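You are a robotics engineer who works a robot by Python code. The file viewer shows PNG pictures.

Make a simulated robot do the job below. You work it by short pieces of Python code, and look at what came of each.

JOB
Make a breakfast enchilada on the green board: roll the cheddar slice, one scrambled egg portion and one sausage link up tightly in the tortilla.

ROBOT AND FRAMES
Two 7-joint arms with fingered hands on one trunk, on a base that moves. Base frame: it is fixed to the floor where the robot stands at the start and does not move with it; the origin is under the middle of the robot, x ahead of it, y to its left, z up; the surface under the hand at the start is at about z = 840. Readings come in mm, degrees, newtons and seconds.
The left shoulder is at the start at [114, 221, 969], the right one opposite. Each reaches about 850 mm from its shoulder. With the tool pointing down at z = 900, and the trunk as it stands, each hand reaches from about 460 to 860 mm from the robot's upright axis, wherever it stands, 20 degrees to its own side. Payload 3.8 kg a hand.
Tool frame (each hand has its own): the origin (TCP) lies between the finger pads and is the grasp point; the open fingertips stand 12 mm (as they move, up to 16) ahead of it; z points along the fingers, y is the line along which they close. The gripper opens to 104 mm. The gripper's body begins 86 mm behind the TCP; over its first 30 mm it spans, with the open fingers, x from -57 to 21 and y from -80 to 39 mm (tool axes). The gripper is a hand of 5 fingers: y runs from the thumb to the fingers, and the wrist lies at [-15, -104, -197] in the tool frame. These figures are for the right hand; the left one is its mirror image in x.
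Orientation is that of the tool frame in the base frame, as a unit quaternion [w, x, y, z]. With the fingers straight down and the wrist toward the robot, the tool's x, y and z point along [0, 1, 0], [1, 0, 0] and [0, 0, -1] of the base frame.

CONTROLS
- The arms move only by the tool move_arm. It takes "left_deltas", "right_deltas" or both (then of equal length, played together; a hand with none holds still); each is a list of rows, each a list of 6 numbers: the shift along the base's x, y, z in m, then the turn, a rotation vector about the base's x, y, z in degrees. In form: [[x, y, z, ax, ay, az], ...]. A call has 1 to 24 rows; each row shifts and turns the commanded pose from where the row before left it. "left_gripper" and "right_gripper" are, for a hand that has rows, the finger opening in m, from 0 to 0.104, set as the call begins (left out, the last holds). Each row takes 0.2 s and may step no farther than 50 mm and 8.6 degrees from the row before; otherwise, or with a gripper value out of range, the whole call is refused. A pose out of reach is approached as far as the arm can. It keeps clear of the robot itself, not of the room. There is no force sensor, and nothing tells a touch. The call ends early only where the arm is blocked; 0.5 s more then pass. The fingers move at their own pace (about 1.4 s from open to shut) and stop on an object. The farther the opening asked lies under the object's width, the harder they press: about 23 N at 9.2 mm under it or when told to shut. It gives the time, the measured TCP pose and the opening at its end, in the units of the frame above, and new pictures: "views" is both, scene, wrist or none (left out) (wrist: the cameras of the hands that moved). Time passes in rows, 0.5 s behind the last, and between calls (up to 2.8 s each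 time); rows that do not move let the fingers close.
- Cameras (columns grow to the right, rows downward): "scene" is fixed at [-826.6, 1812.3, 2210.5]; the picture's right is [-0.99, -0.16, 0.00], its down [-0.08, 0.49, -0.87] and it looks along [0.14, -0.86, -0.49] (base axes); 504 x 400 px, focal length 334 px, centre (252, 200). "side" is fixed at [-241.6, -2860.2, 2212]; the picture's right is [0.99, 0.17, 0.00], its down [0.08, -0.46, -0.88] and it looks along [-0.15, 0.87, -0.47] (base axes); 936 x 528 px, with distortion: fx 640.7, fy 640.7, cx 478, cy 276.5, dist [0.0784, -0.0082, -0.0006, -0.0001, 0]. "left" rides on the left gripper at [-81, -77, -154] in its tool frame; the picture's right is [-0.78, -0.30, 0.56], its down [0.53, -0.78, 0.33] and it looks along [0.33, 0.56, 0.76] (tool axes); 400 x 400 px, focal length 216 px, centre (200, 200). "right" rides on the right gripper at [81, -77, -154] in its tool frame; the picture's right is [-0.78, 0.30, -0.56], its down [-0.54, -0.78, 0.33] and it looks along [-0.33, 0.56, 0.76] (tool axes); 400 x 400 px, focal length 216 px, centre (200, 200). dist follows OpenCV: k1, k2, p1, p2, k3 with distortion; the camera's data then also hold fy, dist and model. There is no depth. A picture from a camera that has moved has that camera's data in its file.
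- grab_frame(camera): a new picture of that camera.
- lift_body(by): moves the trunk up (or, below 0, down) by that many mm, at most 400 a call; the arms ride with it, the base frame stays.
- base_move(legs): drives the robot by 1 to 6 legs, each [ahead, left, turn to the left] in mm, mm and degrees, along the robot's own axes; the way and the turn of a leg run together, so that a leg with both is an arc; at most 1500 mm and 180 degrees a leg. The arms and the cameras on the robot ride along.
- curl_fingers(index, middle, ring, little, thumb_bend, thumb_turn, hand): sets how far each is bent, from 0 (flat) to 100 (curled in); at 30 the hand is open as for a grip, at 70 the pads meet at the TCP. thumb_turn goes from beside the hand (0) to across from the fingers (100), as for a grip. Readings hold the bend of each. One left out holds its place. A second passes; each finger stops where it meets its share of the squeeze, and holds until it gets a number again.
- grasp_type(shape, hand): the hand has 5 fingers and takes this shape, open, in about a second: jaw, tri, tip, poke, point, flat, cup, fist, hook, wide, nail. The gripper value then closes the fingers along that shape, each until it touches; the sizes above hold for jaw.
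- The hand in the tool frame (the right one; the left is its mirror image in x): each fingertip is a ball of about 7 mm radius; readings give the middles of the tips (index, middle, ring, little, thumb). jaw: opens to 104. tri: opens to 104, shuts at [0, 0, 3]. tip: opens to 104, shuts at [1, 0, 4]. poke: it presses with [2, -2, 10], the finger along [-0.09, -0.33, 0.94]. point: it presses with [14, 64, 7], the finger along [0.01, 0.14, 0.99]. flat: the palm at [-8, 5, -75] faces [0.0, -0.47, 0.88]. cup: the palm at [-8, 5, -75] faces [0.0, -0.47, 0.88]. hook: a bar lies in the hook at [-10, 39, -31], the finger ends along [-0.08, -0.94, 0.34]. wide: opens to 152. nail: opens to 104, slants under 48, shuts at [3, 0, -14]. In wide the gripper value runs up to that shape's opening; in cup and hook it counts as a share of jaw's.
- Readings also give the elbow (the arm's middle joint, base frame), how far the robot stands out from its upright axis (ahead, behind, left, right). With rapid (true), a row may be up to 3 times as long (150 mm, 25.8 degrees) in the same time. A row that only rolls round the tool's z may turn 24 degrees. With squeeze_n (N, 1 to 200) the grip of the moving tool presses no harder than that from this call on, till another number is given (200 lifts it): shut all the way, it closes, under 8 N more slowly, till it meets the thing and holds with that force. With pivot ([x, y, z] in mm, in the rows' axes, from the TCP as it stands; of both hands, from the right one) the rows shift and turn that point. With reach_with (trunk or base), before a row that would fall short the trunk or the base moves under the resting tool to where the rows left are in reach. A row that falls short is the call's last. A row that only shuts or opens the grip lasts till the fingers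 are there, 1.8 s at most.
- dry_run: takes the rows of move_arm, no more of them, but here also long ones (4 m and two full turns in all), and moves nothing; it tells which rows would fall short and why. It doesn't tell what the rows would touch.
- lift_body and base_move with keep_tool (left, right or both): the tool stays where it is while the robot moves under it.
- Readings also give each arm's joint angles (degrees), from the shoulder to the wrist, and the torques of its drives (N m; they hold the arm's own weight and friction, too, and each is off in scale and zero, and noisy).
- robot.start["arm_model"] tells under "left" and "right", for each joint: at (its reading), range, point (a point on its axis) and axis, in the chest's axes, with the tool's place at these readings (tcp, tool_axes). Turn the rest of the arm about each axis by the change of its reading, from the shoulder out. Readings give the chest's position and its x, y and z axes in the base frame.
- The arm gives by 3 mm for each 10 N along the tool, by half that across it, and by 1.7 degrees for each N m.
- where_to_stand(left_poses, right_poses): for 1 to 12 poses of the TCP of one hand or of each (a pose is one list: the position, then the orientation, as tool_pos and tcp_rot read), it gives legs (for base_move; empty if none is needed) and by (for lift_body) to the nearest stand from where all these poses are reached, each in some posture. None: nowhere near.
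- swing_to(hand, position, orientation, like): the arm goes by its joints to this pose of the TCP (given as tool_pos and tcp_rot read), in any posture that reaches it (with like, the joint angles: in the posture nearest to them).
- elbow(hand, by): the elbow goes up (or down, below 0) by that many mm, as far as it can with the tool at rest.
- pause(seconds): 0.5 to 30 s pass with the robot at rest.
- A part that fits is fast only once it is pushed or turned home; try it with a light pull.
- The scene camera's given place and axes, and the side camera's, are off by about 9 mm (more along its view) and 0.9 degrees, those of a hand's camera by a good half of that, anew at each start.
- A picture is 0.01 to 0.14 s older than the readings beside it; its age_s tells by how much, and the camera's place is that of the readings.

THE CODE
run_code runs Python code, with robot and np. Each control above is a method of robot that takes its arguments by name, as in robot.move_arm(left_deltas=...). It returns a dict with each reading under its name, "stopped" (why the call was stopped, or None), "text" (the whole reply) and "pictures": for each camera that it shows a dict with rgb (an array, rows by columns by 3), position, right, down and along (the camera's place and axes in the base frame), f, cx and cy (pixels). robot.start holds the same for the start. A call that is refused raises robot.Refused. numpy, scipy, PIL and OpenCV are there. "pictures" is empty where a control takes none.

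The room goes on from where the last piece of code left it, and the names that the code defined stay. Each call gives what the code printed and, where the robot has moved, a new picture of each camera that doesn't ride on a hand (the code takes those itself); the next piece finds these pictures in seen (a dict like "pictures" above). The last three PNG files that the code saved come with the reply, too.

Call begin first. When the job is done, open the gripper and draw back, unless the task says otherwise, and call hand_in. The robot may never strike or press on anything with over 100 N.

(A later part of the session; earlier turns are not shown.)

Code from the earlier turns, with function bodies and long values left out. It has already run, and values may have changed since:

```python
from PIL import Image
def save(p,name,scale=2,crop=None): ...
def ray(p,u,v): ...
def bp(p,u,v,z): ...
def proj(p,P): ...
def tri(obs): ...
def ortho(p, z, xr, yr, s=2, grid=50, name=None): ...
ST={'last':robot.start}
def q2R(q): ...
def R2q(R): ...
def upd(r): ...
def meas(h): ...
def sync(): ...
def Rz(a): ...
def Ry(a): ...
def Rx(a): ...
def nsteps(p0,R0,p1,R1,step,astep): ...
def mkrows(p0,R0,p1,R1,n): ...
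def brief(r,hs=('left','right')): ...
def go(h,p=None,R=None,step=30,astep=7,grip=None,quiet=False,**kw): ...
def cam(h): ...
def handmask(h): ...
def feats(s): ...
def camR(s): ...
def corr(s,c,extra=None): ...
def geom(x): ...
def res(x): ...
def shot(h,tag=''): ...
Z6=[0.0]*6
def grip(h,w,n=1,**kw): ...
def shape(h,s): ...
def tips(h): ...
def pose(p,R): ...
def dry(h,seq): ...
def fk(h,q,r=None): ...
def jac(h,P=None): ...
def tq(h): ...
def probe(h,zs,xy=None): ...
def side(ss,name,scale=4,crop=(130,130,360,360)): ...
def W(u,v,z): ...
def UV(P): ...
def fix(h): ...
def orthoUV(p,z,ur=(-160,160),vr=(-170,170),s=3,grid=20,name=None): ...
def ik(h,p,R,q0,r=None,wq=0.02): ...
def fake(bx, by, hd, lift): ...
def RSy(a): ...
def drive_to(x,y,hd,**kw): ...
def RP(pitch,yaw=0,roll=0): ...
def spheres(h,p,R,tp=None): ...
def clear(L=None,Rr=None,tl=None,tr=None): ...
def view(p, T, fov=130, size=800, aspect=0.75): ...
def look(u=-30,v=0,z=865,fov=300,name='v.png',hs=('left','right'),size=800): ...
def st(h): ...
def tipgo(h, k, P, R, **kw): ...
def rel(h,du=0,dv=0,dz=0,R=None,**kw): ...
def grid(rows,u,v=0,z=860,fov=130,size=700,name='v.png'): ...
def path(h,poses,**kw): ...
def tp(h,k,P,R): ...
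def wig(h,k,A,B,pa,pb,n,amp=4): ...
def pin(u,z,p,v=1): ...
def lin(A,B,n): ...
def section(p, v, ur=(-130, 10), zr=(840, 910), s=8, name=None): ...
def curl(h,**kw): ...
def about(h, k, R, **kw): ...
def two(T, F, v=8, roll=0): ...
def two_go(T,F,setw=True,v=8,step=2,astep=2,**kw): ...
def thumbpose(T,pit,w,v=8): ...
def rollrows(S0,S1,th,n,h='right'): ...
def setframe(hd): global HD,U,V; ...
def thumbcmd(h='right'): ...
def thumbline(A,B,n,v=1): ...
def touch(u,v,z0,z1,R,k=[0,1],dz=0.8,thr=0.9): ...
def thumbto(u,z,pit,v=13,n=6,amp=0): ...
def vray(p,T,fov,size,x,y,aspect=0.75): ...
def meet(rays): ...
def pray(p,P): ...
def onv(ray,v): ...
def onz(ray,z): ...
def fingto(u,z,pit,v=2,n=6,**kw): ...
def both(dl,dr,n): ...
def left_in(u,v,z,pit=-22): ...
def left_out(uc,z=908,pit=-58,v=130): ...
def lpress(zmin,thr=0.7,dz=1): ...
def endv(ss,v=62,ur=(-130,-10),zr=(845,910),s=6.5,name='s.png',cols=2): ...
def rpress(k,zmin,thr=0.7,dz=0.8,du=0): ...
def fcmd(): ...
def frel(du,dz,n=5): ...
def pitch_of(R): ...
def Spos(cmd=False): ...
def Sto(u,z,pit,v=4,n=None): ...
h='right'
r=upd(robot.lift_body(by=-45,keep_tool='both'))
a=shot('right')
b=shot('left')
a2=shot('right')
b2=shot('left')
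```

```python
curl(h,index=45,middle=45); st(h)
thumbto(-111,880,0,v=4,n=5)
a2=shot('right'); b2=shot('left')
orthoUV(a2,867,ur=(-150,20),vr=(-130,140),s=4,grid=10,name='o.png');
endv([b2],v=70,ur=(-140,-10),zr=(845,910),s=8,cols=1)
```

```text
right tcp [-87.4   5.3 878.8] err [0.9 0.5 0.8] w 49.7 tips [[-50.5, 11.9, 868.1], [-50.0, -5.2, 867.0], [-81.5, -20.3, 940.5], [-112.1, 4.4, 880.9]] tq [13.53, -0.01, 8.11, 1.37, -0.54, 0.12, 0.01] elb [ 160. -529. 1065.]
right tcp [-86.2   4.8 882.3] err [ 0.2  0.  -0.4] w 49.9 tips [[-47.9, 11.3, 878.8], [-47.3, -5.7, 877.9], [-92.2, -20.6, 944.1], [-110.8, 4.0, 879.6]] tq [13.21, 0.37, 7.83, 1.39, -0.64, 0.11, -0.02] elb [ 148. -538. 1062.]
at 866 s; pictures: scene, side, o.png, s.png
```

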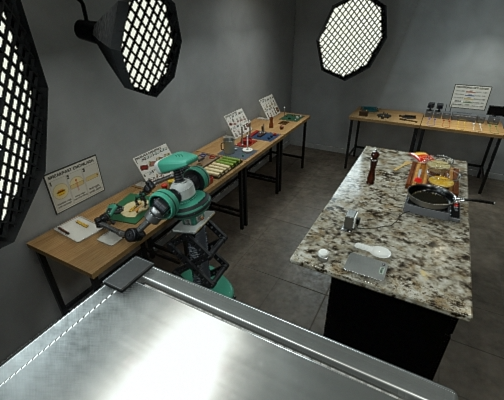

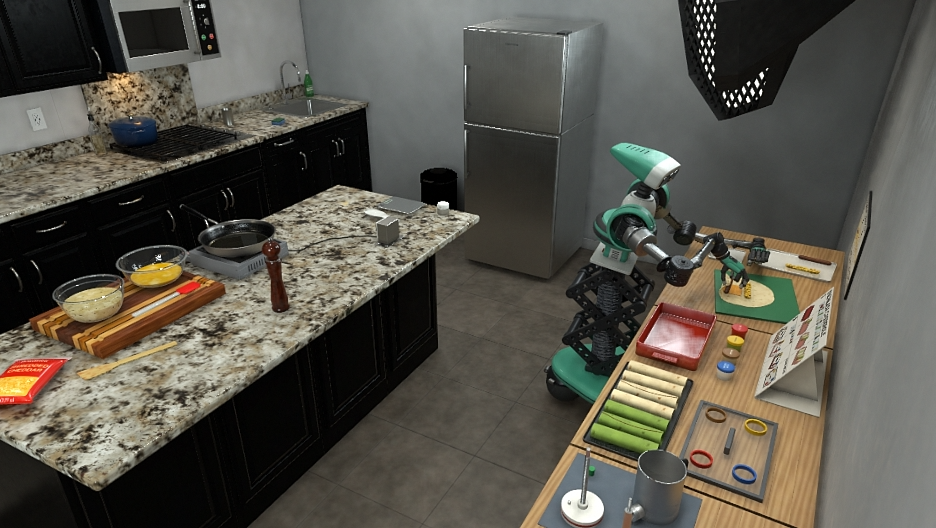

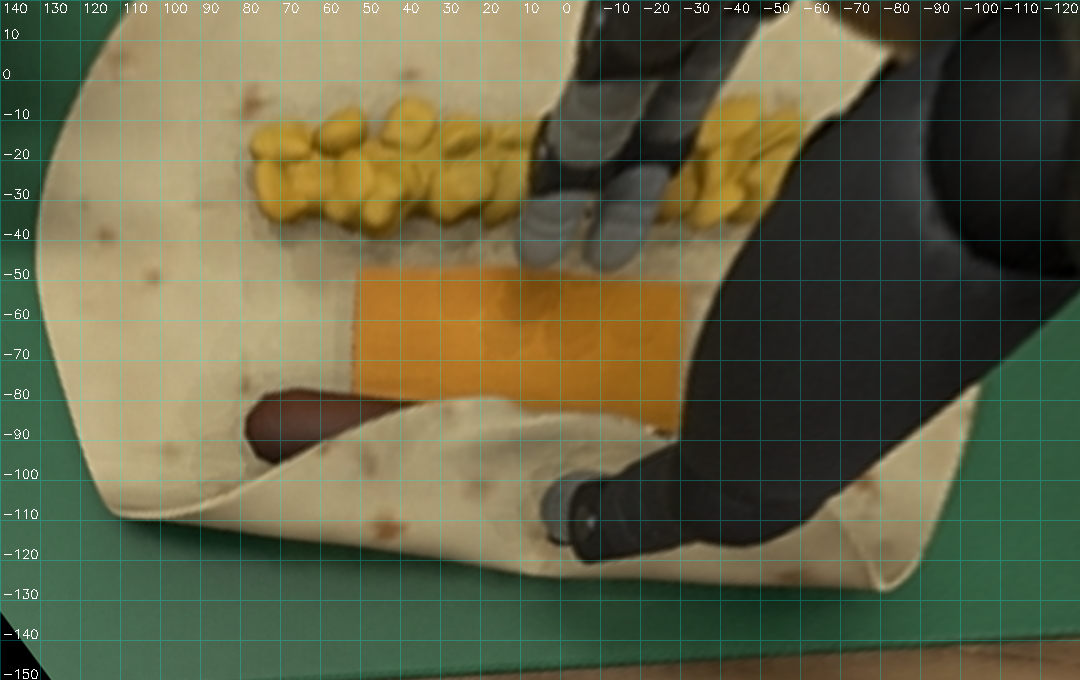

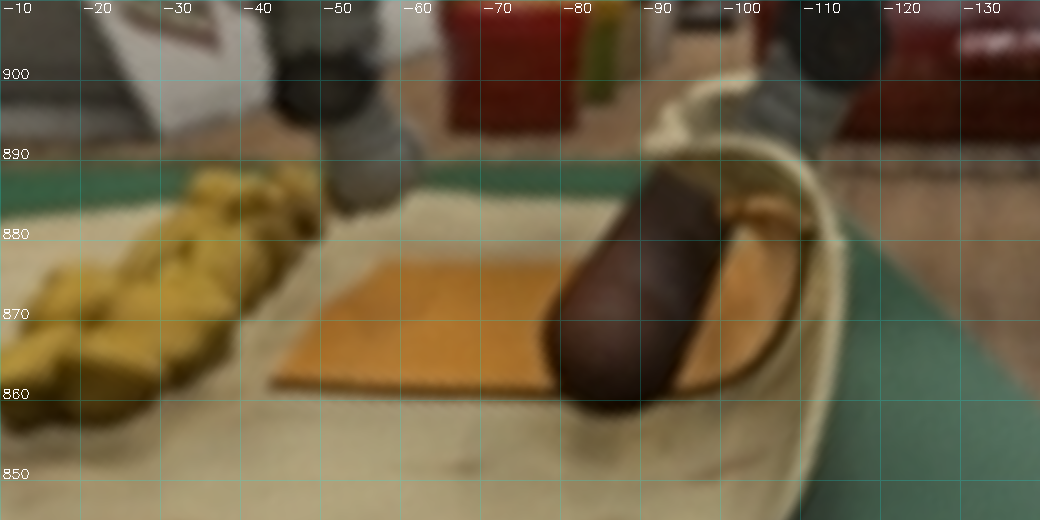

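```python
thumbto(-105,882,-8,v=6,n=4)
thumbto(-97,885,-15,v=8,n=4)
a=shot('right'); b=shot('left')
thumbto(-85,888,-22,v=9,n=6)
a2=shot('right'); b2=shot('left')
Image.fromarray(np.vstack([np.hstack([view(x,W(-75,0,875),140,700),view(y,W(-75,10,875),220,700)]) for x,y in((b,a),(b2,a2))])).save('v.png')
```

```text
right tcp [-81.2   5.6 888. ] err [-0.1 -1.2 -0.1] w 50.3 tips [[-42.8, 12.1, 889.7], [-42.0, -5.0, 888.9], [-95.4, -19.7, 948.4], [-105.2, 4.8, 882.0]] tq [12.01, 0.25, 7.68, 1.83, -0.95, 0.25, 0.06] elb [ 146. -539. 1063.]
right tcp [-73.9   8.  894. ] err [ 0.  -0.8  0. ] w 50.0 tips [[-36.0, 14.6, 900.6], [-35.2, -2.5, 899.9], [-95.7, -17.4, 952.1], [-97.0, 7.2, 885.0]] tq [11.61, -0.33, 7.22, 2.01, -0.98, 0.13, 0.04] elb [ 145. -539. 1060.]
right tcp [-61.6   8.2 898.9] err [ 1.6 -1.6 -0.8] w 50.0 tips [[-24.8, 14.7, 909.9], [-23.8, -2.4, 909.3], [-90.2, -17.2, 954.0], [-83.4, 7.4, 887.2]] tq [11.86, -0.36, 7.32, 1.8, -1.12, 0.08, 0.03] elb [ 140. -542. 1050.]
at 870 s; pictures: scene, side, v.png
```

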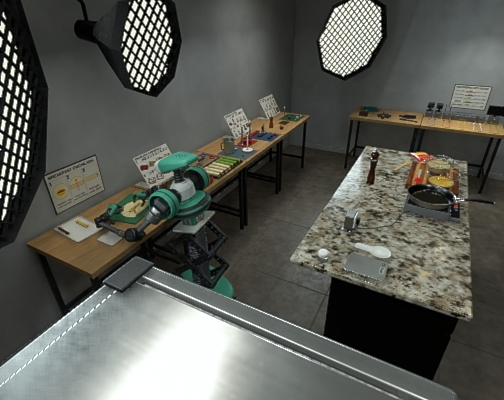

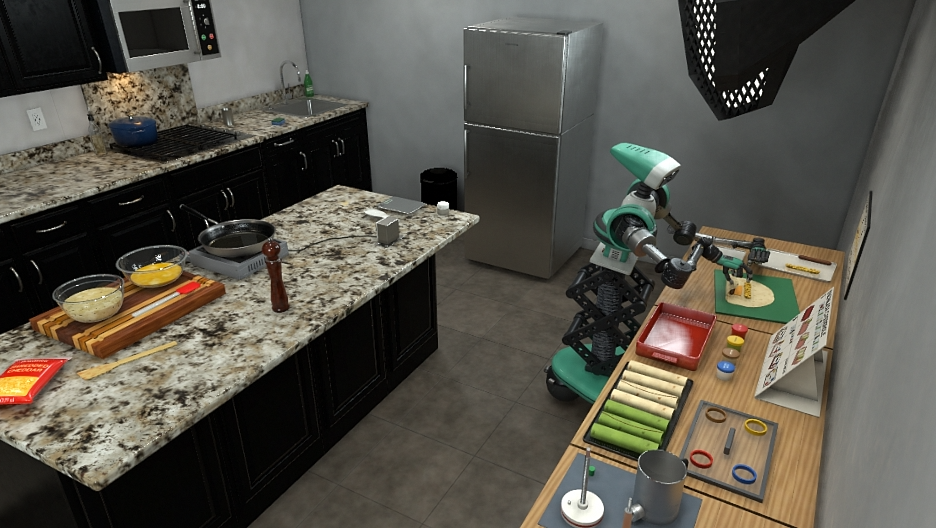

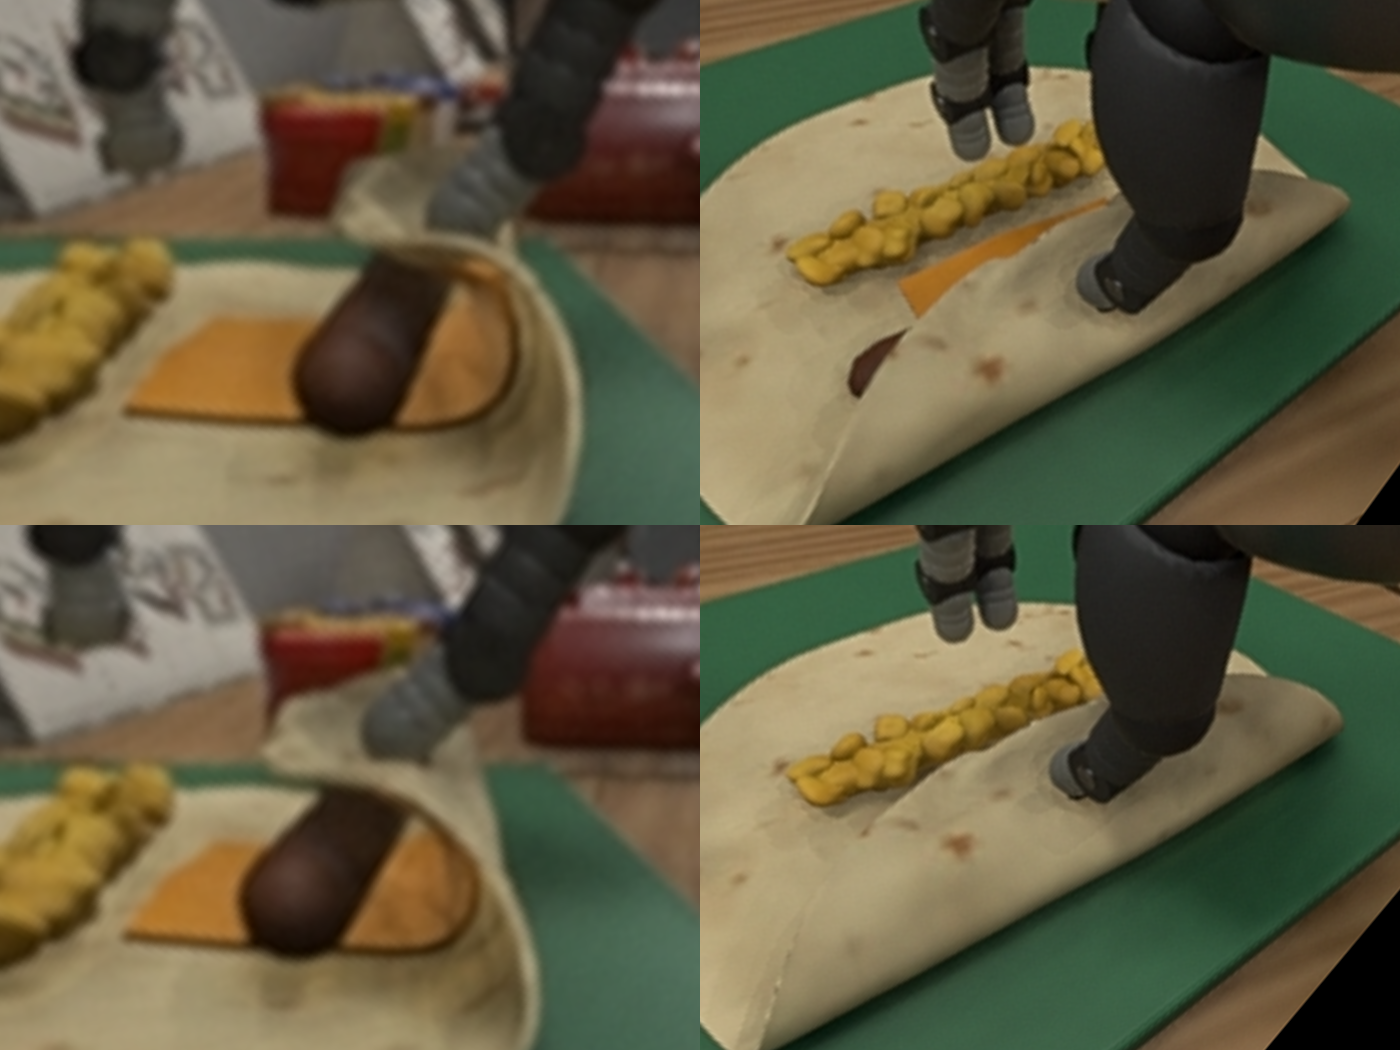

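```python
thumbto(-76,889,-26,v=9,n=4)
thumbto(-66,888.5,-30,v=9,n=5)
a=shot('right'); b=shot('left')
thumbto(-59,887,-32,v=9,n=4)
a2=shot('right'); b2=shot('left')
Image.fromarray(np.vstack([np.hstack([view(x,W(-65,0,875),140,700),view(y,W(-65,10,875),220,700)]) for x,y in((b,a),(b2,a2))])).save('v.png')
endv([b2],v=70,ur=(-120,10),zr=(845,910),s=8,cols=1)
```

```text
right tcp [-54.2   9.4 901.9] err [ 0.9 -0.4 -0.3] w 49.1 tips [[-18.2, 16.0, 915.3], [-17.2, -1.1, 914.9], [-86.4, -15.9, 955.0], [-75.2, 8.5, 888.8]] tq [11.44, 0.68, 6.92, 2.35, -0.9, 0.14, 0.05] elb [ 145. -540. 1052.]
right tcp [-45.9  11.3 902.4] err [ 0.2  1.5 -0.7] w 48.8 tips [[-11.0, 17.7, 918.5], [-10.0, 0.6, 918.0], [-82.0, -14.3, 952.8], [-65.5, 9.2, 888.8]] tq [11.18, 0.56, 6.79, 2.41, -0.88, 0.08, 0.04] elb [ 141. -538. 1048.]
right tcp [-40.2  10.6 901.7] err [-0.3 -0.5  0.4] w 47.7 tips [[-5.8, 17.1, 919.0], [-4.9, -0.0, 918.6], [-78.0, -14.8, 950.9], [-58.6, 9.8, 887.4]] tq [10.5, -0.16, 6.26, 1.98, -0.65, 0.0, 0.02] elb [ 142. -539. 1041.]
at 874 s; pictures: scene, side, v.png, s.png
```

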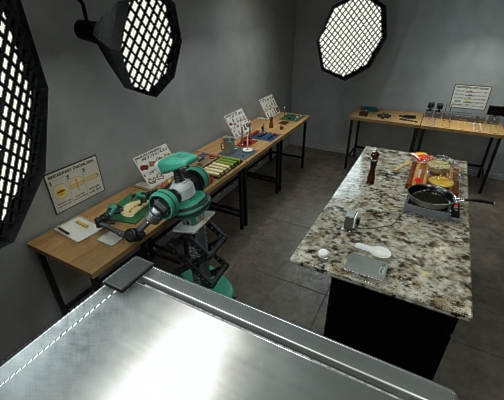

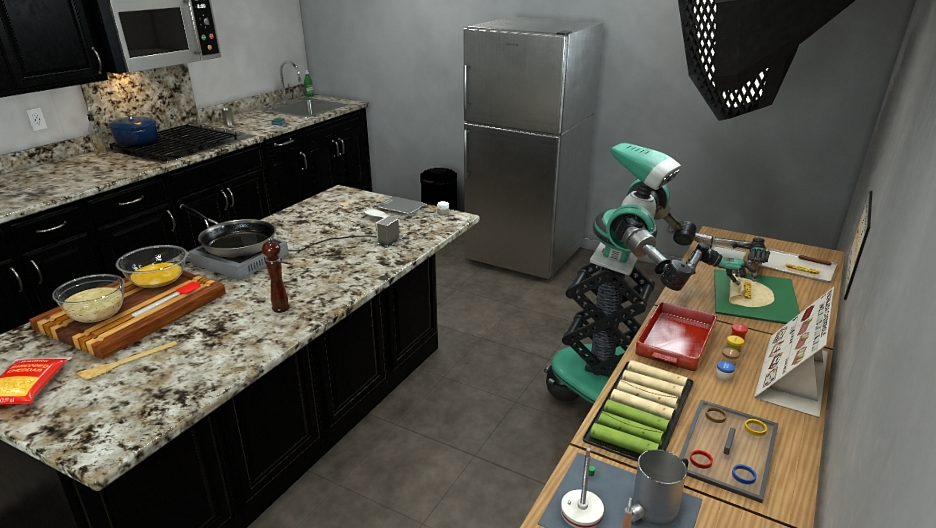

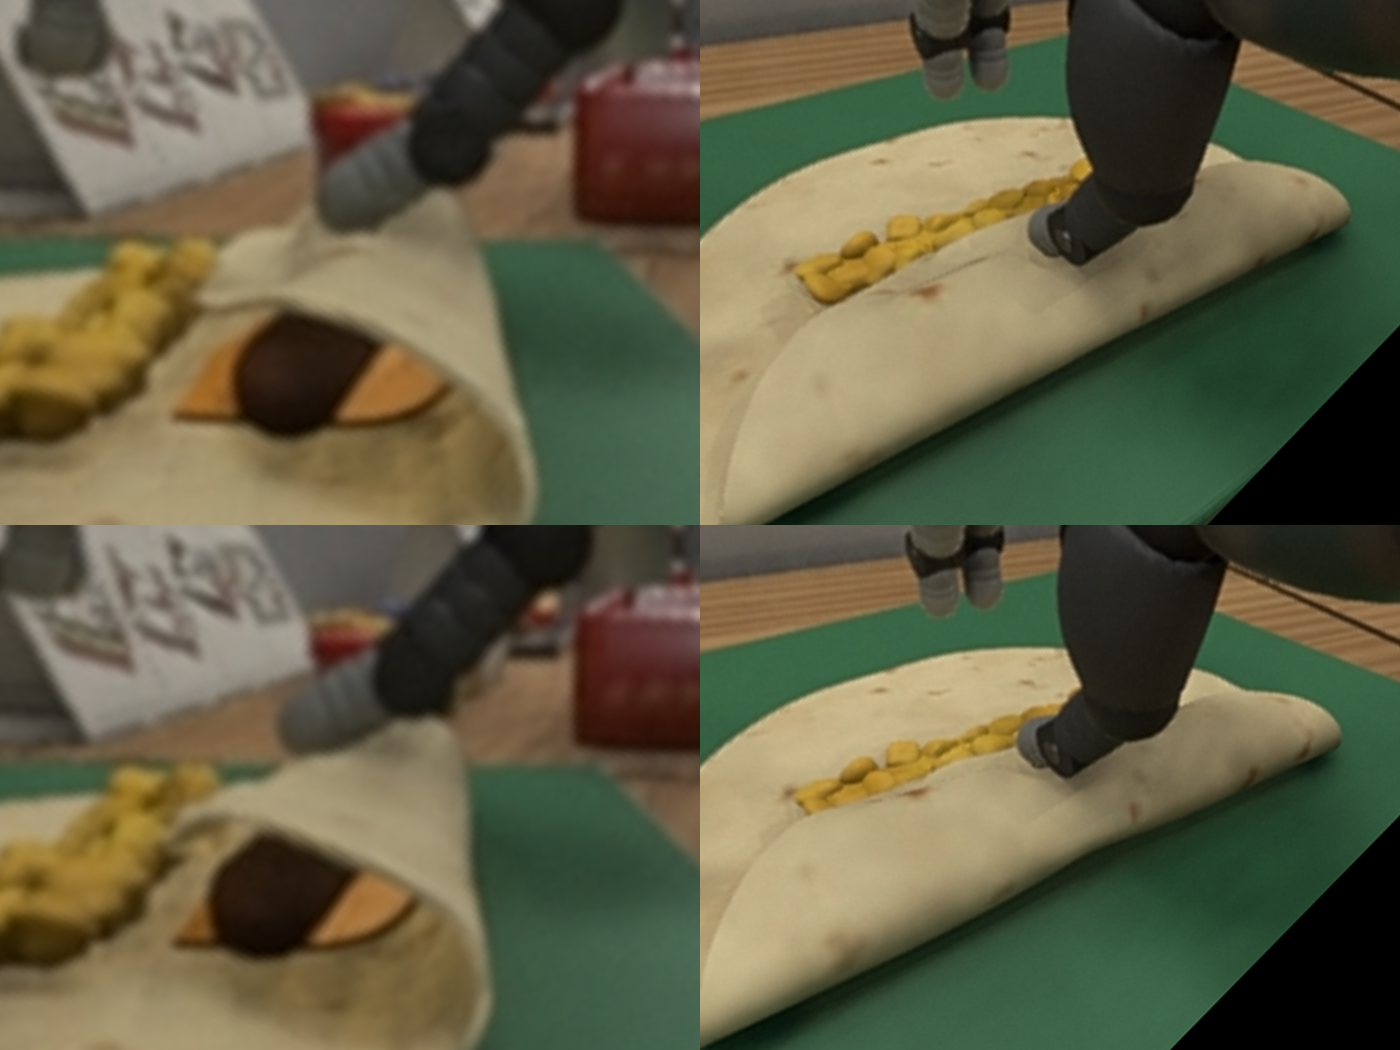

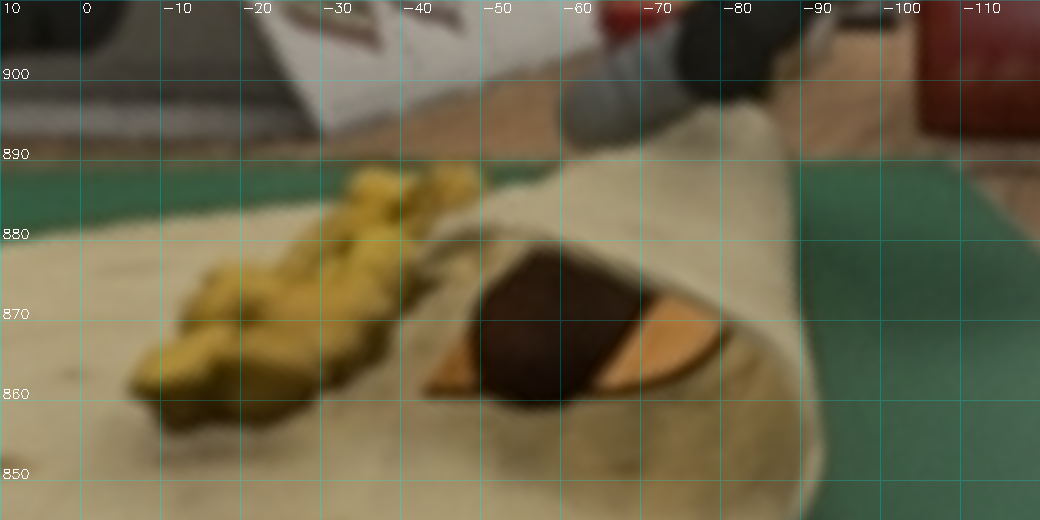

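```python
thumbto(-70,888.5,-30,v=9,n=5)
thumbto(-86,887,-25,v=8,n=6)
thumbto(-101,883,-18,v=8,n=6)
a=shot('right'); b=shot('left')
thumbto(-114,880,-12,v=7,n=5)
thumbto(-123,877,-8,v=7,n=4)
a2=shot('right'); b2=shot('left')
Image.fromarray(np.vstack([np.hstack([view(x,W(-90,0,875),140,700),view(y,W(-90,10,875),220,700)]) for x,y in((b,a),(b2,a2))])).save('v.png')
```

```text
right tcp [-49.3   8.3 903.1] err [ 1.8 -1.5  0.9] w 48.2 tips [[-14.5, 14.8, 919.4], [-13.5, -2.3, 918.9], [-85.6, -17.0, 953.5], [-69.3, 7.0, 888.9]] tq [11.47, 0.32, 6.82, 2.23, -1.07, 0.02, 0.04] elb [ 139. -541. 1044.]
right tcp [-65.6   8.4 900.2] err [-0.8 -0.9  0.9] w 49.2 tips [[-29.5, 14.9, 913.4], [-28.5, -2.2, 912.8], [-97.4, -17.2, 953.4], [-87.8, 7.5, 886.9]] tq [11.34, 0.78, 7.39, 2.17, -1.14, -0.11, 0.01] elb [ 138. -542. 1050.]
right tcp [-77.3   7.1 893.1] err [ 0.1 -1.8 -0.3] w 49.3 tips [[-39.8, 13.5, 901.7], [-38.9, -3.6, 901.0], [-102.2, -18.4, 949.9], [-100.9, 6.2, 882.7]] tq [11.72, -0.21, 7.36, 1.62, -0.96, 0.1, -0.02] elb [ 144. -544. 1054.]
right tcp [-90.8   7.5 887.8] err [-1.4 -0.4 -0.1] w 49.3 tips [[-52.6, 14.0, 892.3], [-51.8, -3.1, 891.6], [-109.5, -17.8, 947.0], [-115.4, 6.6, 880.0]] tq [12.6, -0.03, 7.4, 1.6, -0.85, -0.04, -0.09] elb [ 143. -543. 1058.]
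right tcp [-98.8   8.9 881.4] err [-0.9  1.  -1.8] w 49.3 tips [[-60.4, 15.3, 883.3], [-59.7, -1.8, 882.6], [-113.5, -16.2, 941.8], [-123.9, 8.0, 875.2]] tq [11.75, 0.63, 7.3, 2.1, -0.99, 0.16, 0.04] elb [ 144. -541. 1056.]
at 882 s; pictures: scene, side, v.png
```

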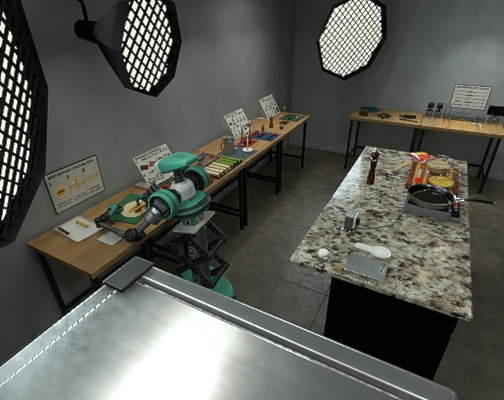

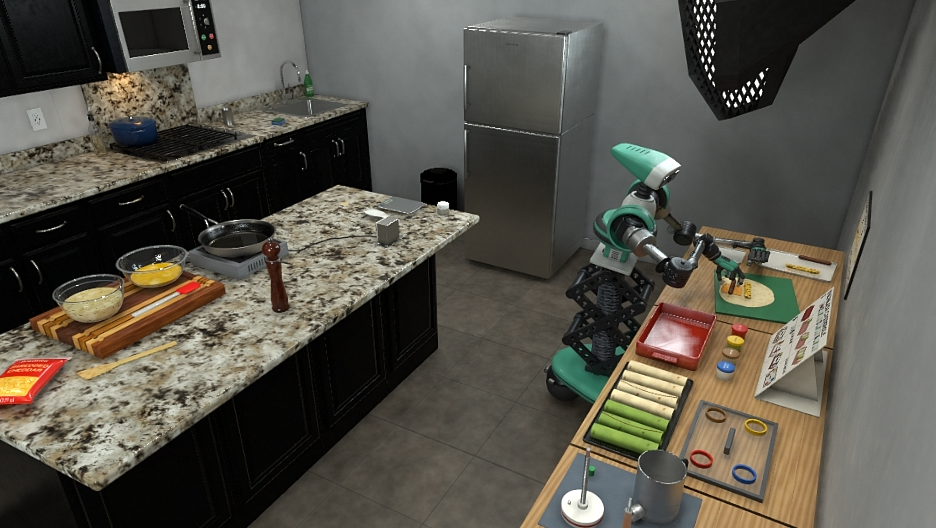

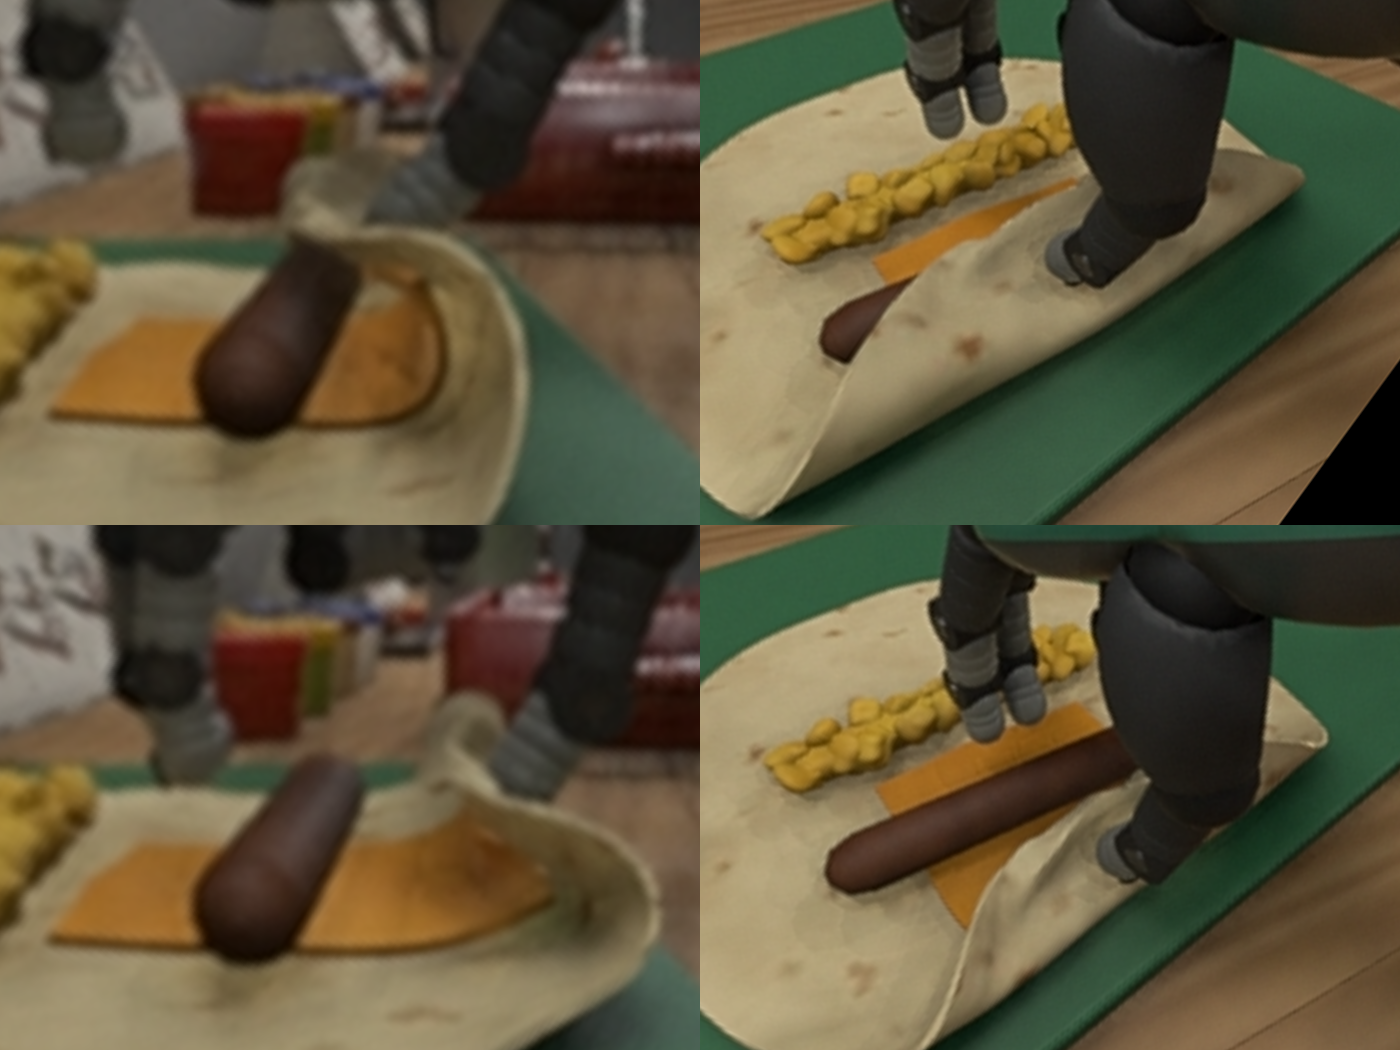

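```python
upd(robot.move_arm(right_deltas=[Z6],squeeze_n=8))
thumbto(-122,878,10,v=7,n=8)
for k in (50,55,60):
    curl(h,index=k,middle=k); st(h)
a=shot('right'); b=shot('left')
for k in (64,68):
    curl(h,index=k,middle=k); st(h)
a2=shot('right'); b2=shot('left')
Image.fromarray(np.vstack([np.hstack([view(x,W(-100,0,875),140,700),view(y,W(-100,10,875),220,700)]) for x,y in((b,a),(b2,a2))])).save('v.png')
```

```text
right tcp [-97.2   7.2 875.9] err [-0.9 -0.7 -0.2] w 49.7 tips [[-60.0, 13.6, 865.8], [-59.6, -3.5, 864.8], [-92.4, -18.2, 937.8], [-122.9, 6.3, 877.8]] tq [13.46, -0.23, 8.02, 1.41, -0.45, 0.04, -0.05] elb [ 161. -530. 1059.]
right tcp [-97.    7.3 876. ] err [-0.7 -0.6 -0.1] w 43.3 tips [[-66.6, 14.1, 865.4], [-65.2, -3.0, 866.6], [-92.2, -18.0, 937.9], [-122.7, 6.5, 877.9]] tq [13.32, 0.36, 7.79, 1.59, -0.51, 0.11, 0.02] elb [ 161. -530. 1059.]
right tcp [-97.1   7.3 875.9] err [-0.8 -0.6 -0.2] w 35.8 tips [[-73.0, 13.0, 866.9], [-71.5, -3.4, 866.7], [-92.3, -18.1, 937.8], [-122.8, 6.4, 877.8]] tq [13.21, -0.05, 7.77, 1.61, -0.5, 0.12, -0.02] elb [ 161. -530. 1059.]
right tcp [-97.    7.3 876. ] err [-0.7 -0.6 -0.1] w 30.2 tips [[-79.0, 12.9, 869.0], [-78.2, -4.1, 868.9], [-92.2, -18.0, 937.9], [-122.7, 6.5, 877.9]] tq [13.23, 0.01, 7.62, 1.8, -0.38, 0.11, -0.01] elb [ 161. -530. 1059.]
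right tcp [-97.2   7.3 875.9] err [-0.9 -0.6 -0.2] w 24.3 tips [[-83.6, 13.6, 869.8], [-85.9, -3.6, 870.2], [-92.4, -18.1, 937.8], [-122.9, 6.4, 877.8]] tq [12.87, 0.17, 7.89, 1.63, -0.52, 0.16, 0.03] elb [ 161. -530. 1059.]
right tcp [-96.9   7.1 876.1] err [-0.7 -0.8  0. ] w 20.1 tips [[-88.5, 14.7, 870.7], [-88.3, -3.4, 871.0], [-92.2, -18.2, 938.0], [-122.7, 6.3, 878.0]] tq [13.3, 0.3, 7.49, 1.74, -0.35, 0.14, 0.0] elb [ 161. -530. 1059.]
at 892 s; pictures: scene, side, v.png
```

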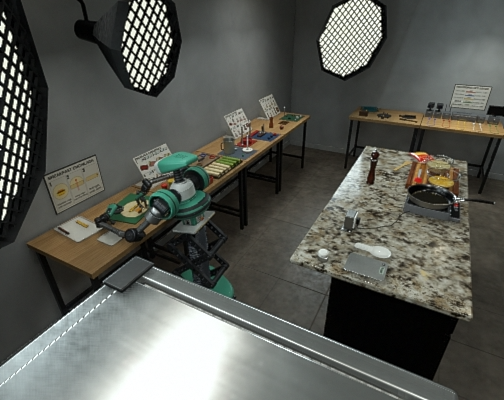

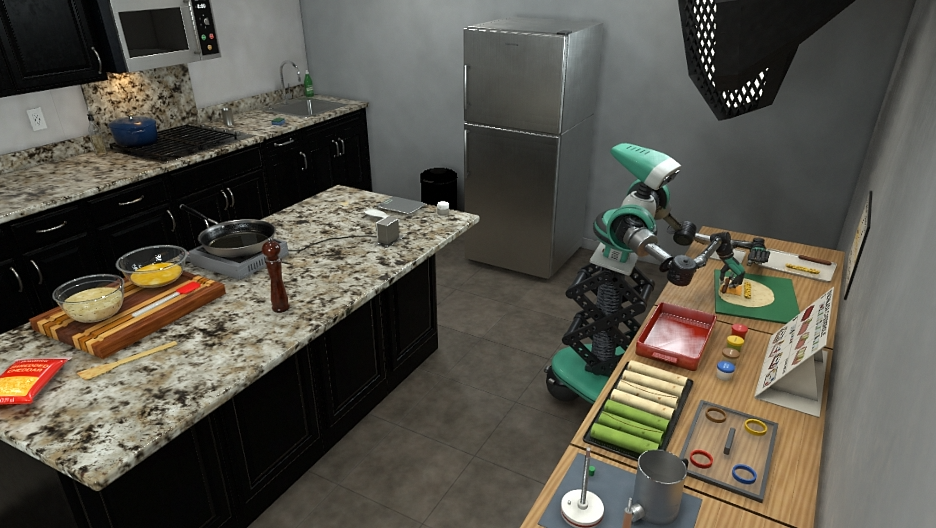

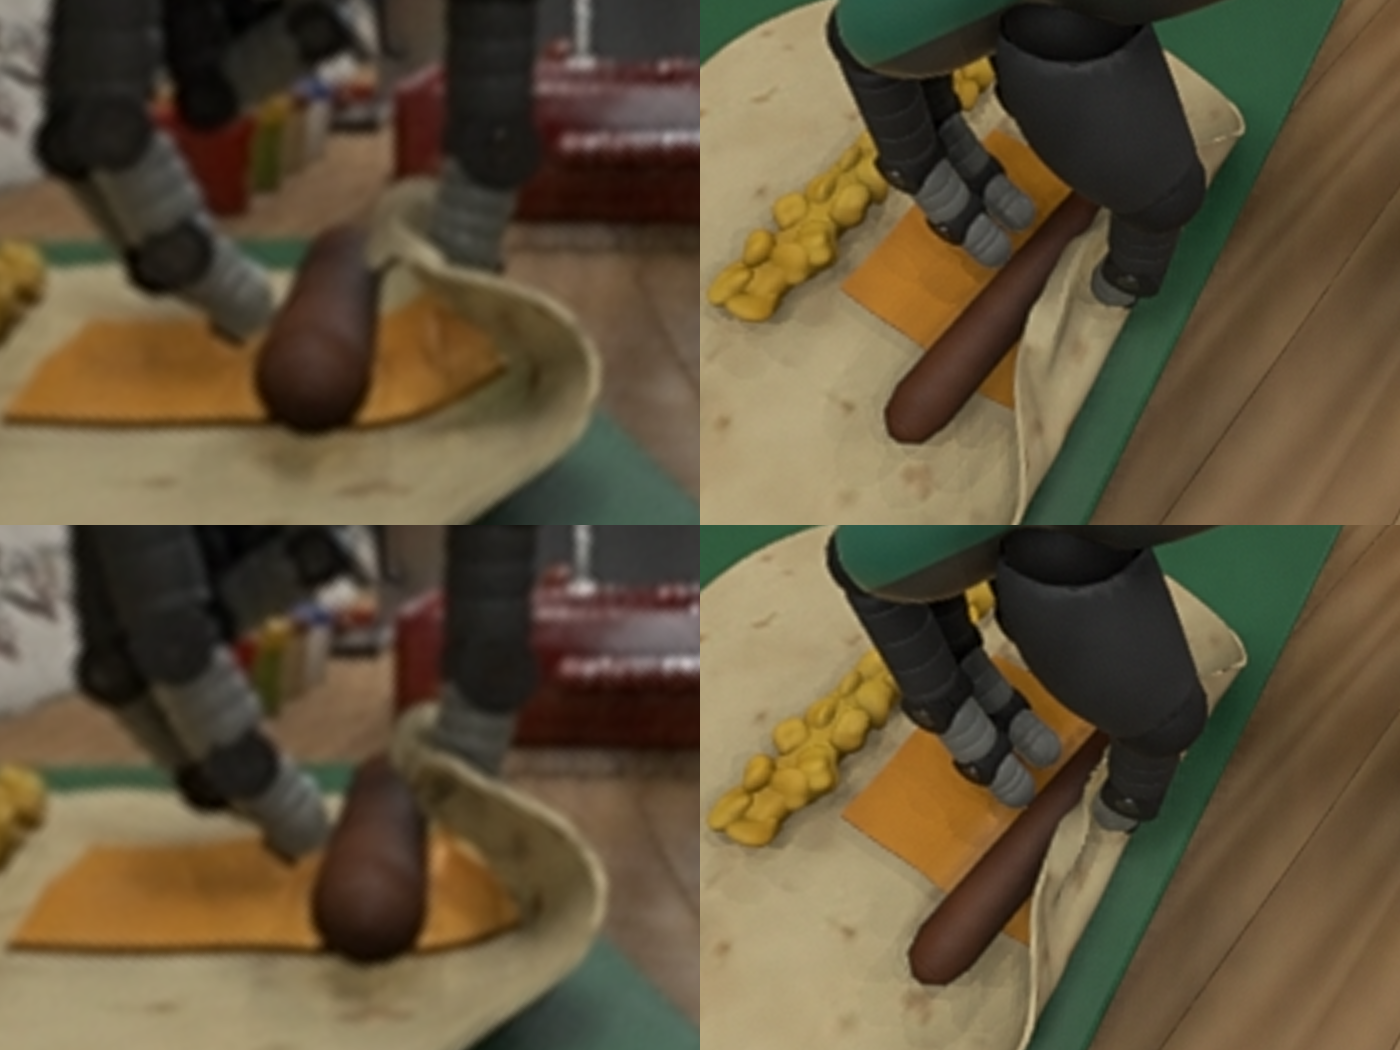

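```python
orthoUV(a2,864,ur=(-160,-40),vr=(-110,130),s=5,grid=10,name='o.png');
endv([b2],v=52,ur=(-160,-60),zr=(845,895),s=10,cols=1); print(np.round(UV(np.array(a2['position']))),np.round(UV(np.array(b2['position']))))
```

```text
[-151.   89. 1043.] [-90. 299. 923.]
at 892 s; pictures: o.png, s.png
```

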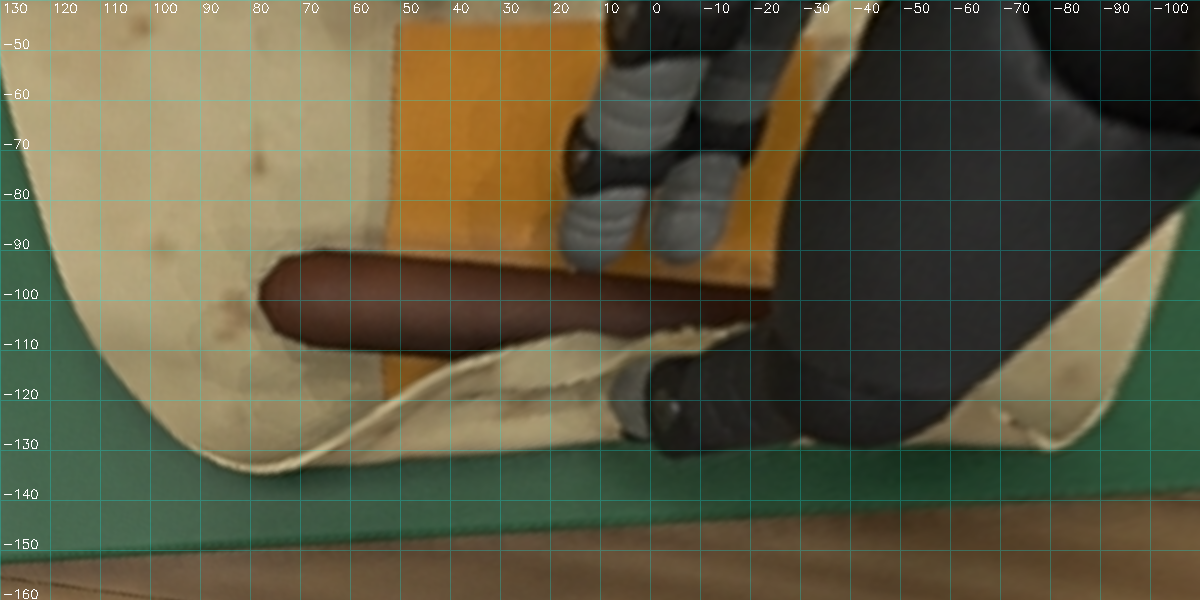

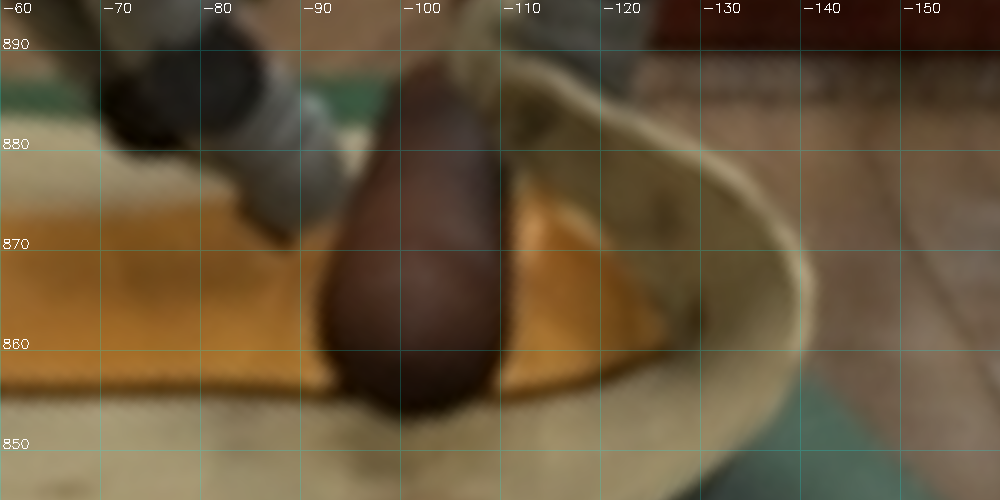

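```python
thumbto(-127,880,18,v=7,n=5)
a=shot('right'); b=shot('left')
thumbto(-127,883,27,v=7,n=5)
a2=shot('right'); b2=shot('left')
Image.fromarray(np.vstack([np.hstack([view(x,W(-105,0,875),120,700),view(y,W(-105,10,875),220,700)]) for x,y in((b,a),(b2,a2))])).save('v.png')
orthoUV(a2,864,ur=(-160,-40),vr=(-110,130),s=5,grid=10,name='o.png');
```

```text
right tcp [-100.7    8.3  874.1] err [ 1.   0.4 -0.4] w 21.9 tips [[-91.5, 14.9, 867.7], [-92.9, -2.1, 867.8], [-87.7, -17.3, 934.7], [-126.0, 7.5, 879.5]] tq [13.57, 0.36, 7.87, 1.66, -0.33, 0.13, -0.03] elb [ 166. -521. 1065.]
right tcp [-103.8    7.9  873.9] err [-0.9  0.   0.3] w 19.8 tips [[-97.7, 13.3, 865.9], [-97.0, -2.6, 866.5], [-81.3, -17.3, 931.8], [-127.9, 7.1, 883.2]] tq [14.04, 0.36, 8.14, 1.94, -0.12, 0.1, 0.05] elb [ 180. -508. 1064.]
at 895 s; pictures: scene, side, v.png, o.png
```

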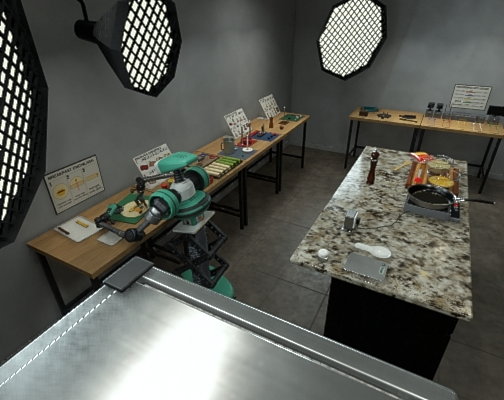

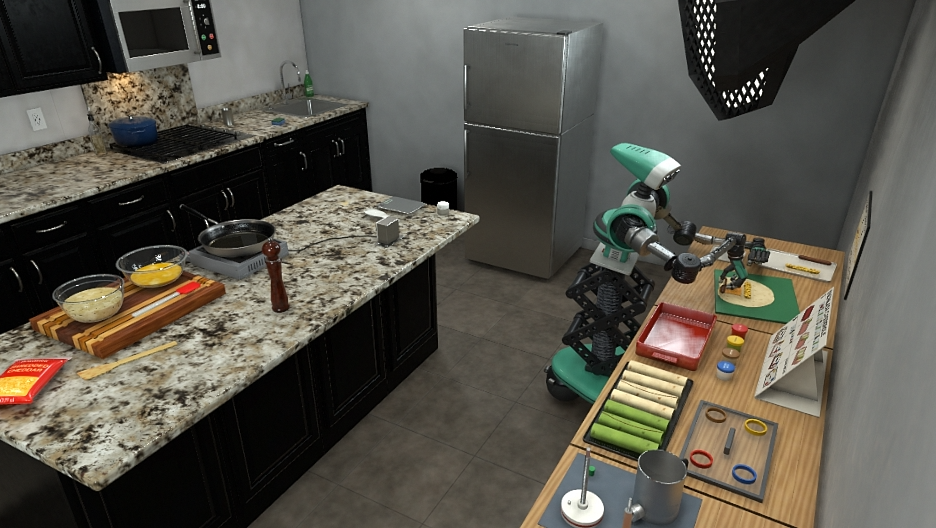

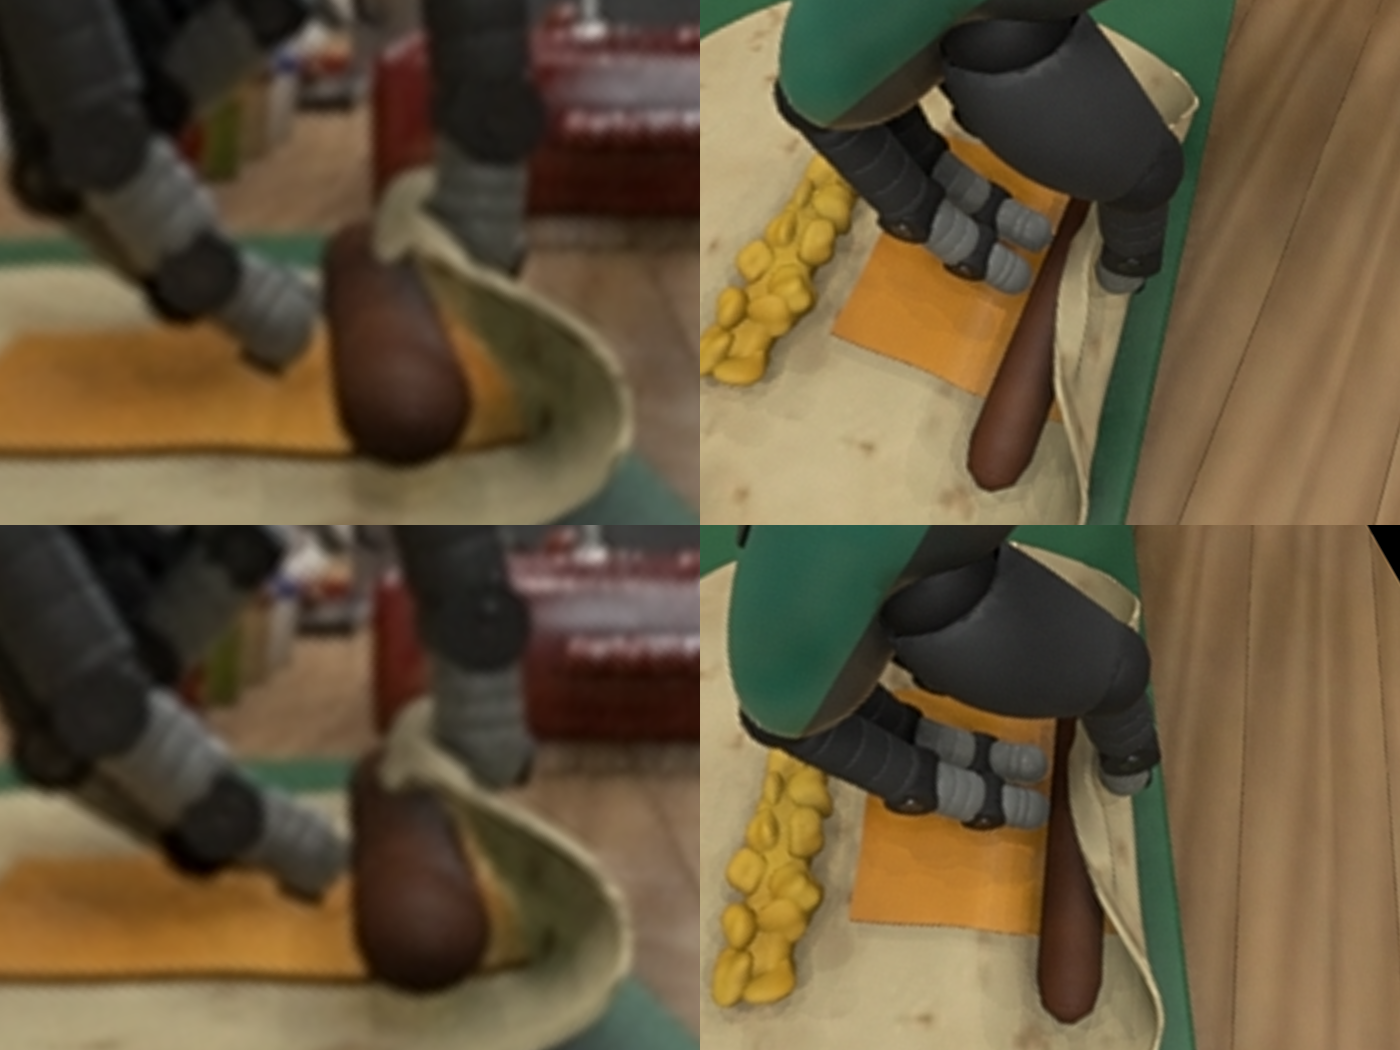

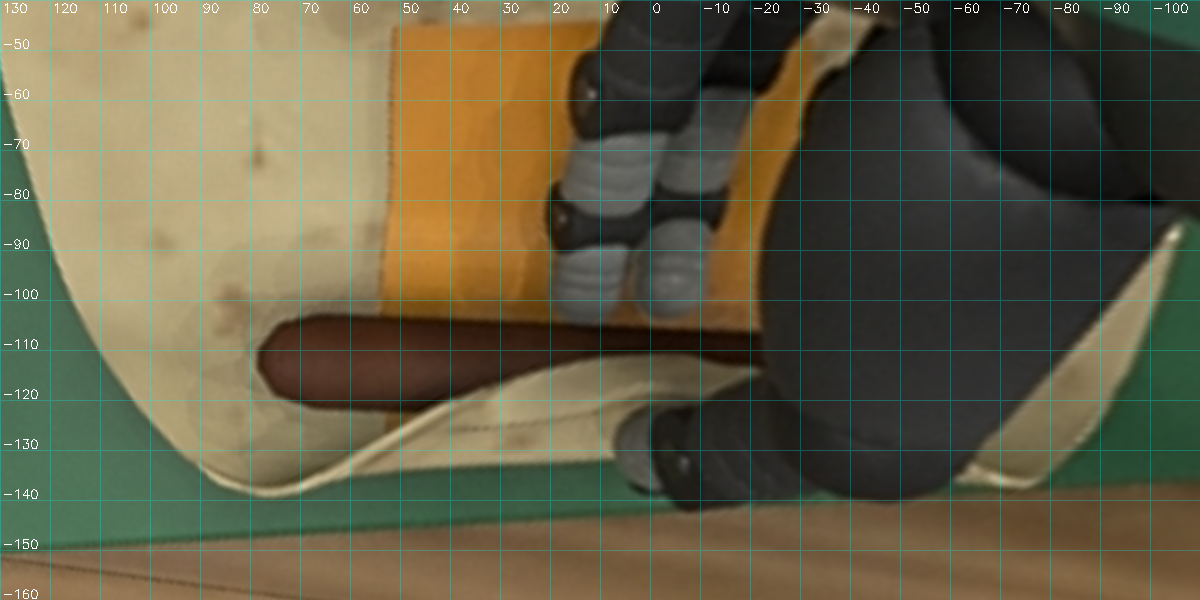

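```python
thumbto(-120,884,32,v=7,n=4)
thumbto(-112,884.8,28,v=7,n=4)
a=shot('right'); b=shot('left')
thumbto(-100,885.5,10,v=7,n=8)
a2=shot('right'); b2=shot('left')
Image.fromarray(np.vstack([np.hstack([view(x,W(-100,0,875),120,700),view(y,W(-100,10,875),220,700)]) for x,y in((b,a),(b2,a2))])).save('v.png')
orthoUV(a2,866,ur=(-160,-40),vr=(-110,130),s=5,grid=10,name='o.png');
```

```text
right tcp [-96.9   7.4 873.2] err [-0.1 -0.5  0.6] w 20.9 tips [[-90.3, 13.3, 864.4], [-92.1, -3.8, 864.7], [-69.4, -18.0, 928.8], [-120.1, 6.5, 884.6]] tq [15.7, -0.28, 7.91, 1.48, -0.11, 0.0, -0.04] elb [ 186. -496. 1063.]
right tcp [-89.3   7.7 874.6] err [-1.2 -0.2 -0.4] w 21.1 tips [[-82.2, 13.5, 866.3], [-84.0, -3.6, 866.4], [-65.5, -17.9, 931.8], [-113.3, 6.9, 885.0]] tq [14.44, 0.29, 7.78, 1.61, -0.21, 0.16, -0.02] elb [ 189. -504. 1063.]
right tcp [-73.5   8.5 884. ] err [0.4 0.7 0.9] w 22.7 tips [[-64.1, 14.4, 878.3], [-65.8, -2.7, 877.9], [-68.6, -16.9, 945.9], [-100.7, 7.6, 885.7]] tq [12.49, 0.27, 6.5, 0.87, -0.61, 0.09, 0.0] elb [ 168. -526. 1068.]
at 899 s; pictures: scene, side, v.png, o.png
```

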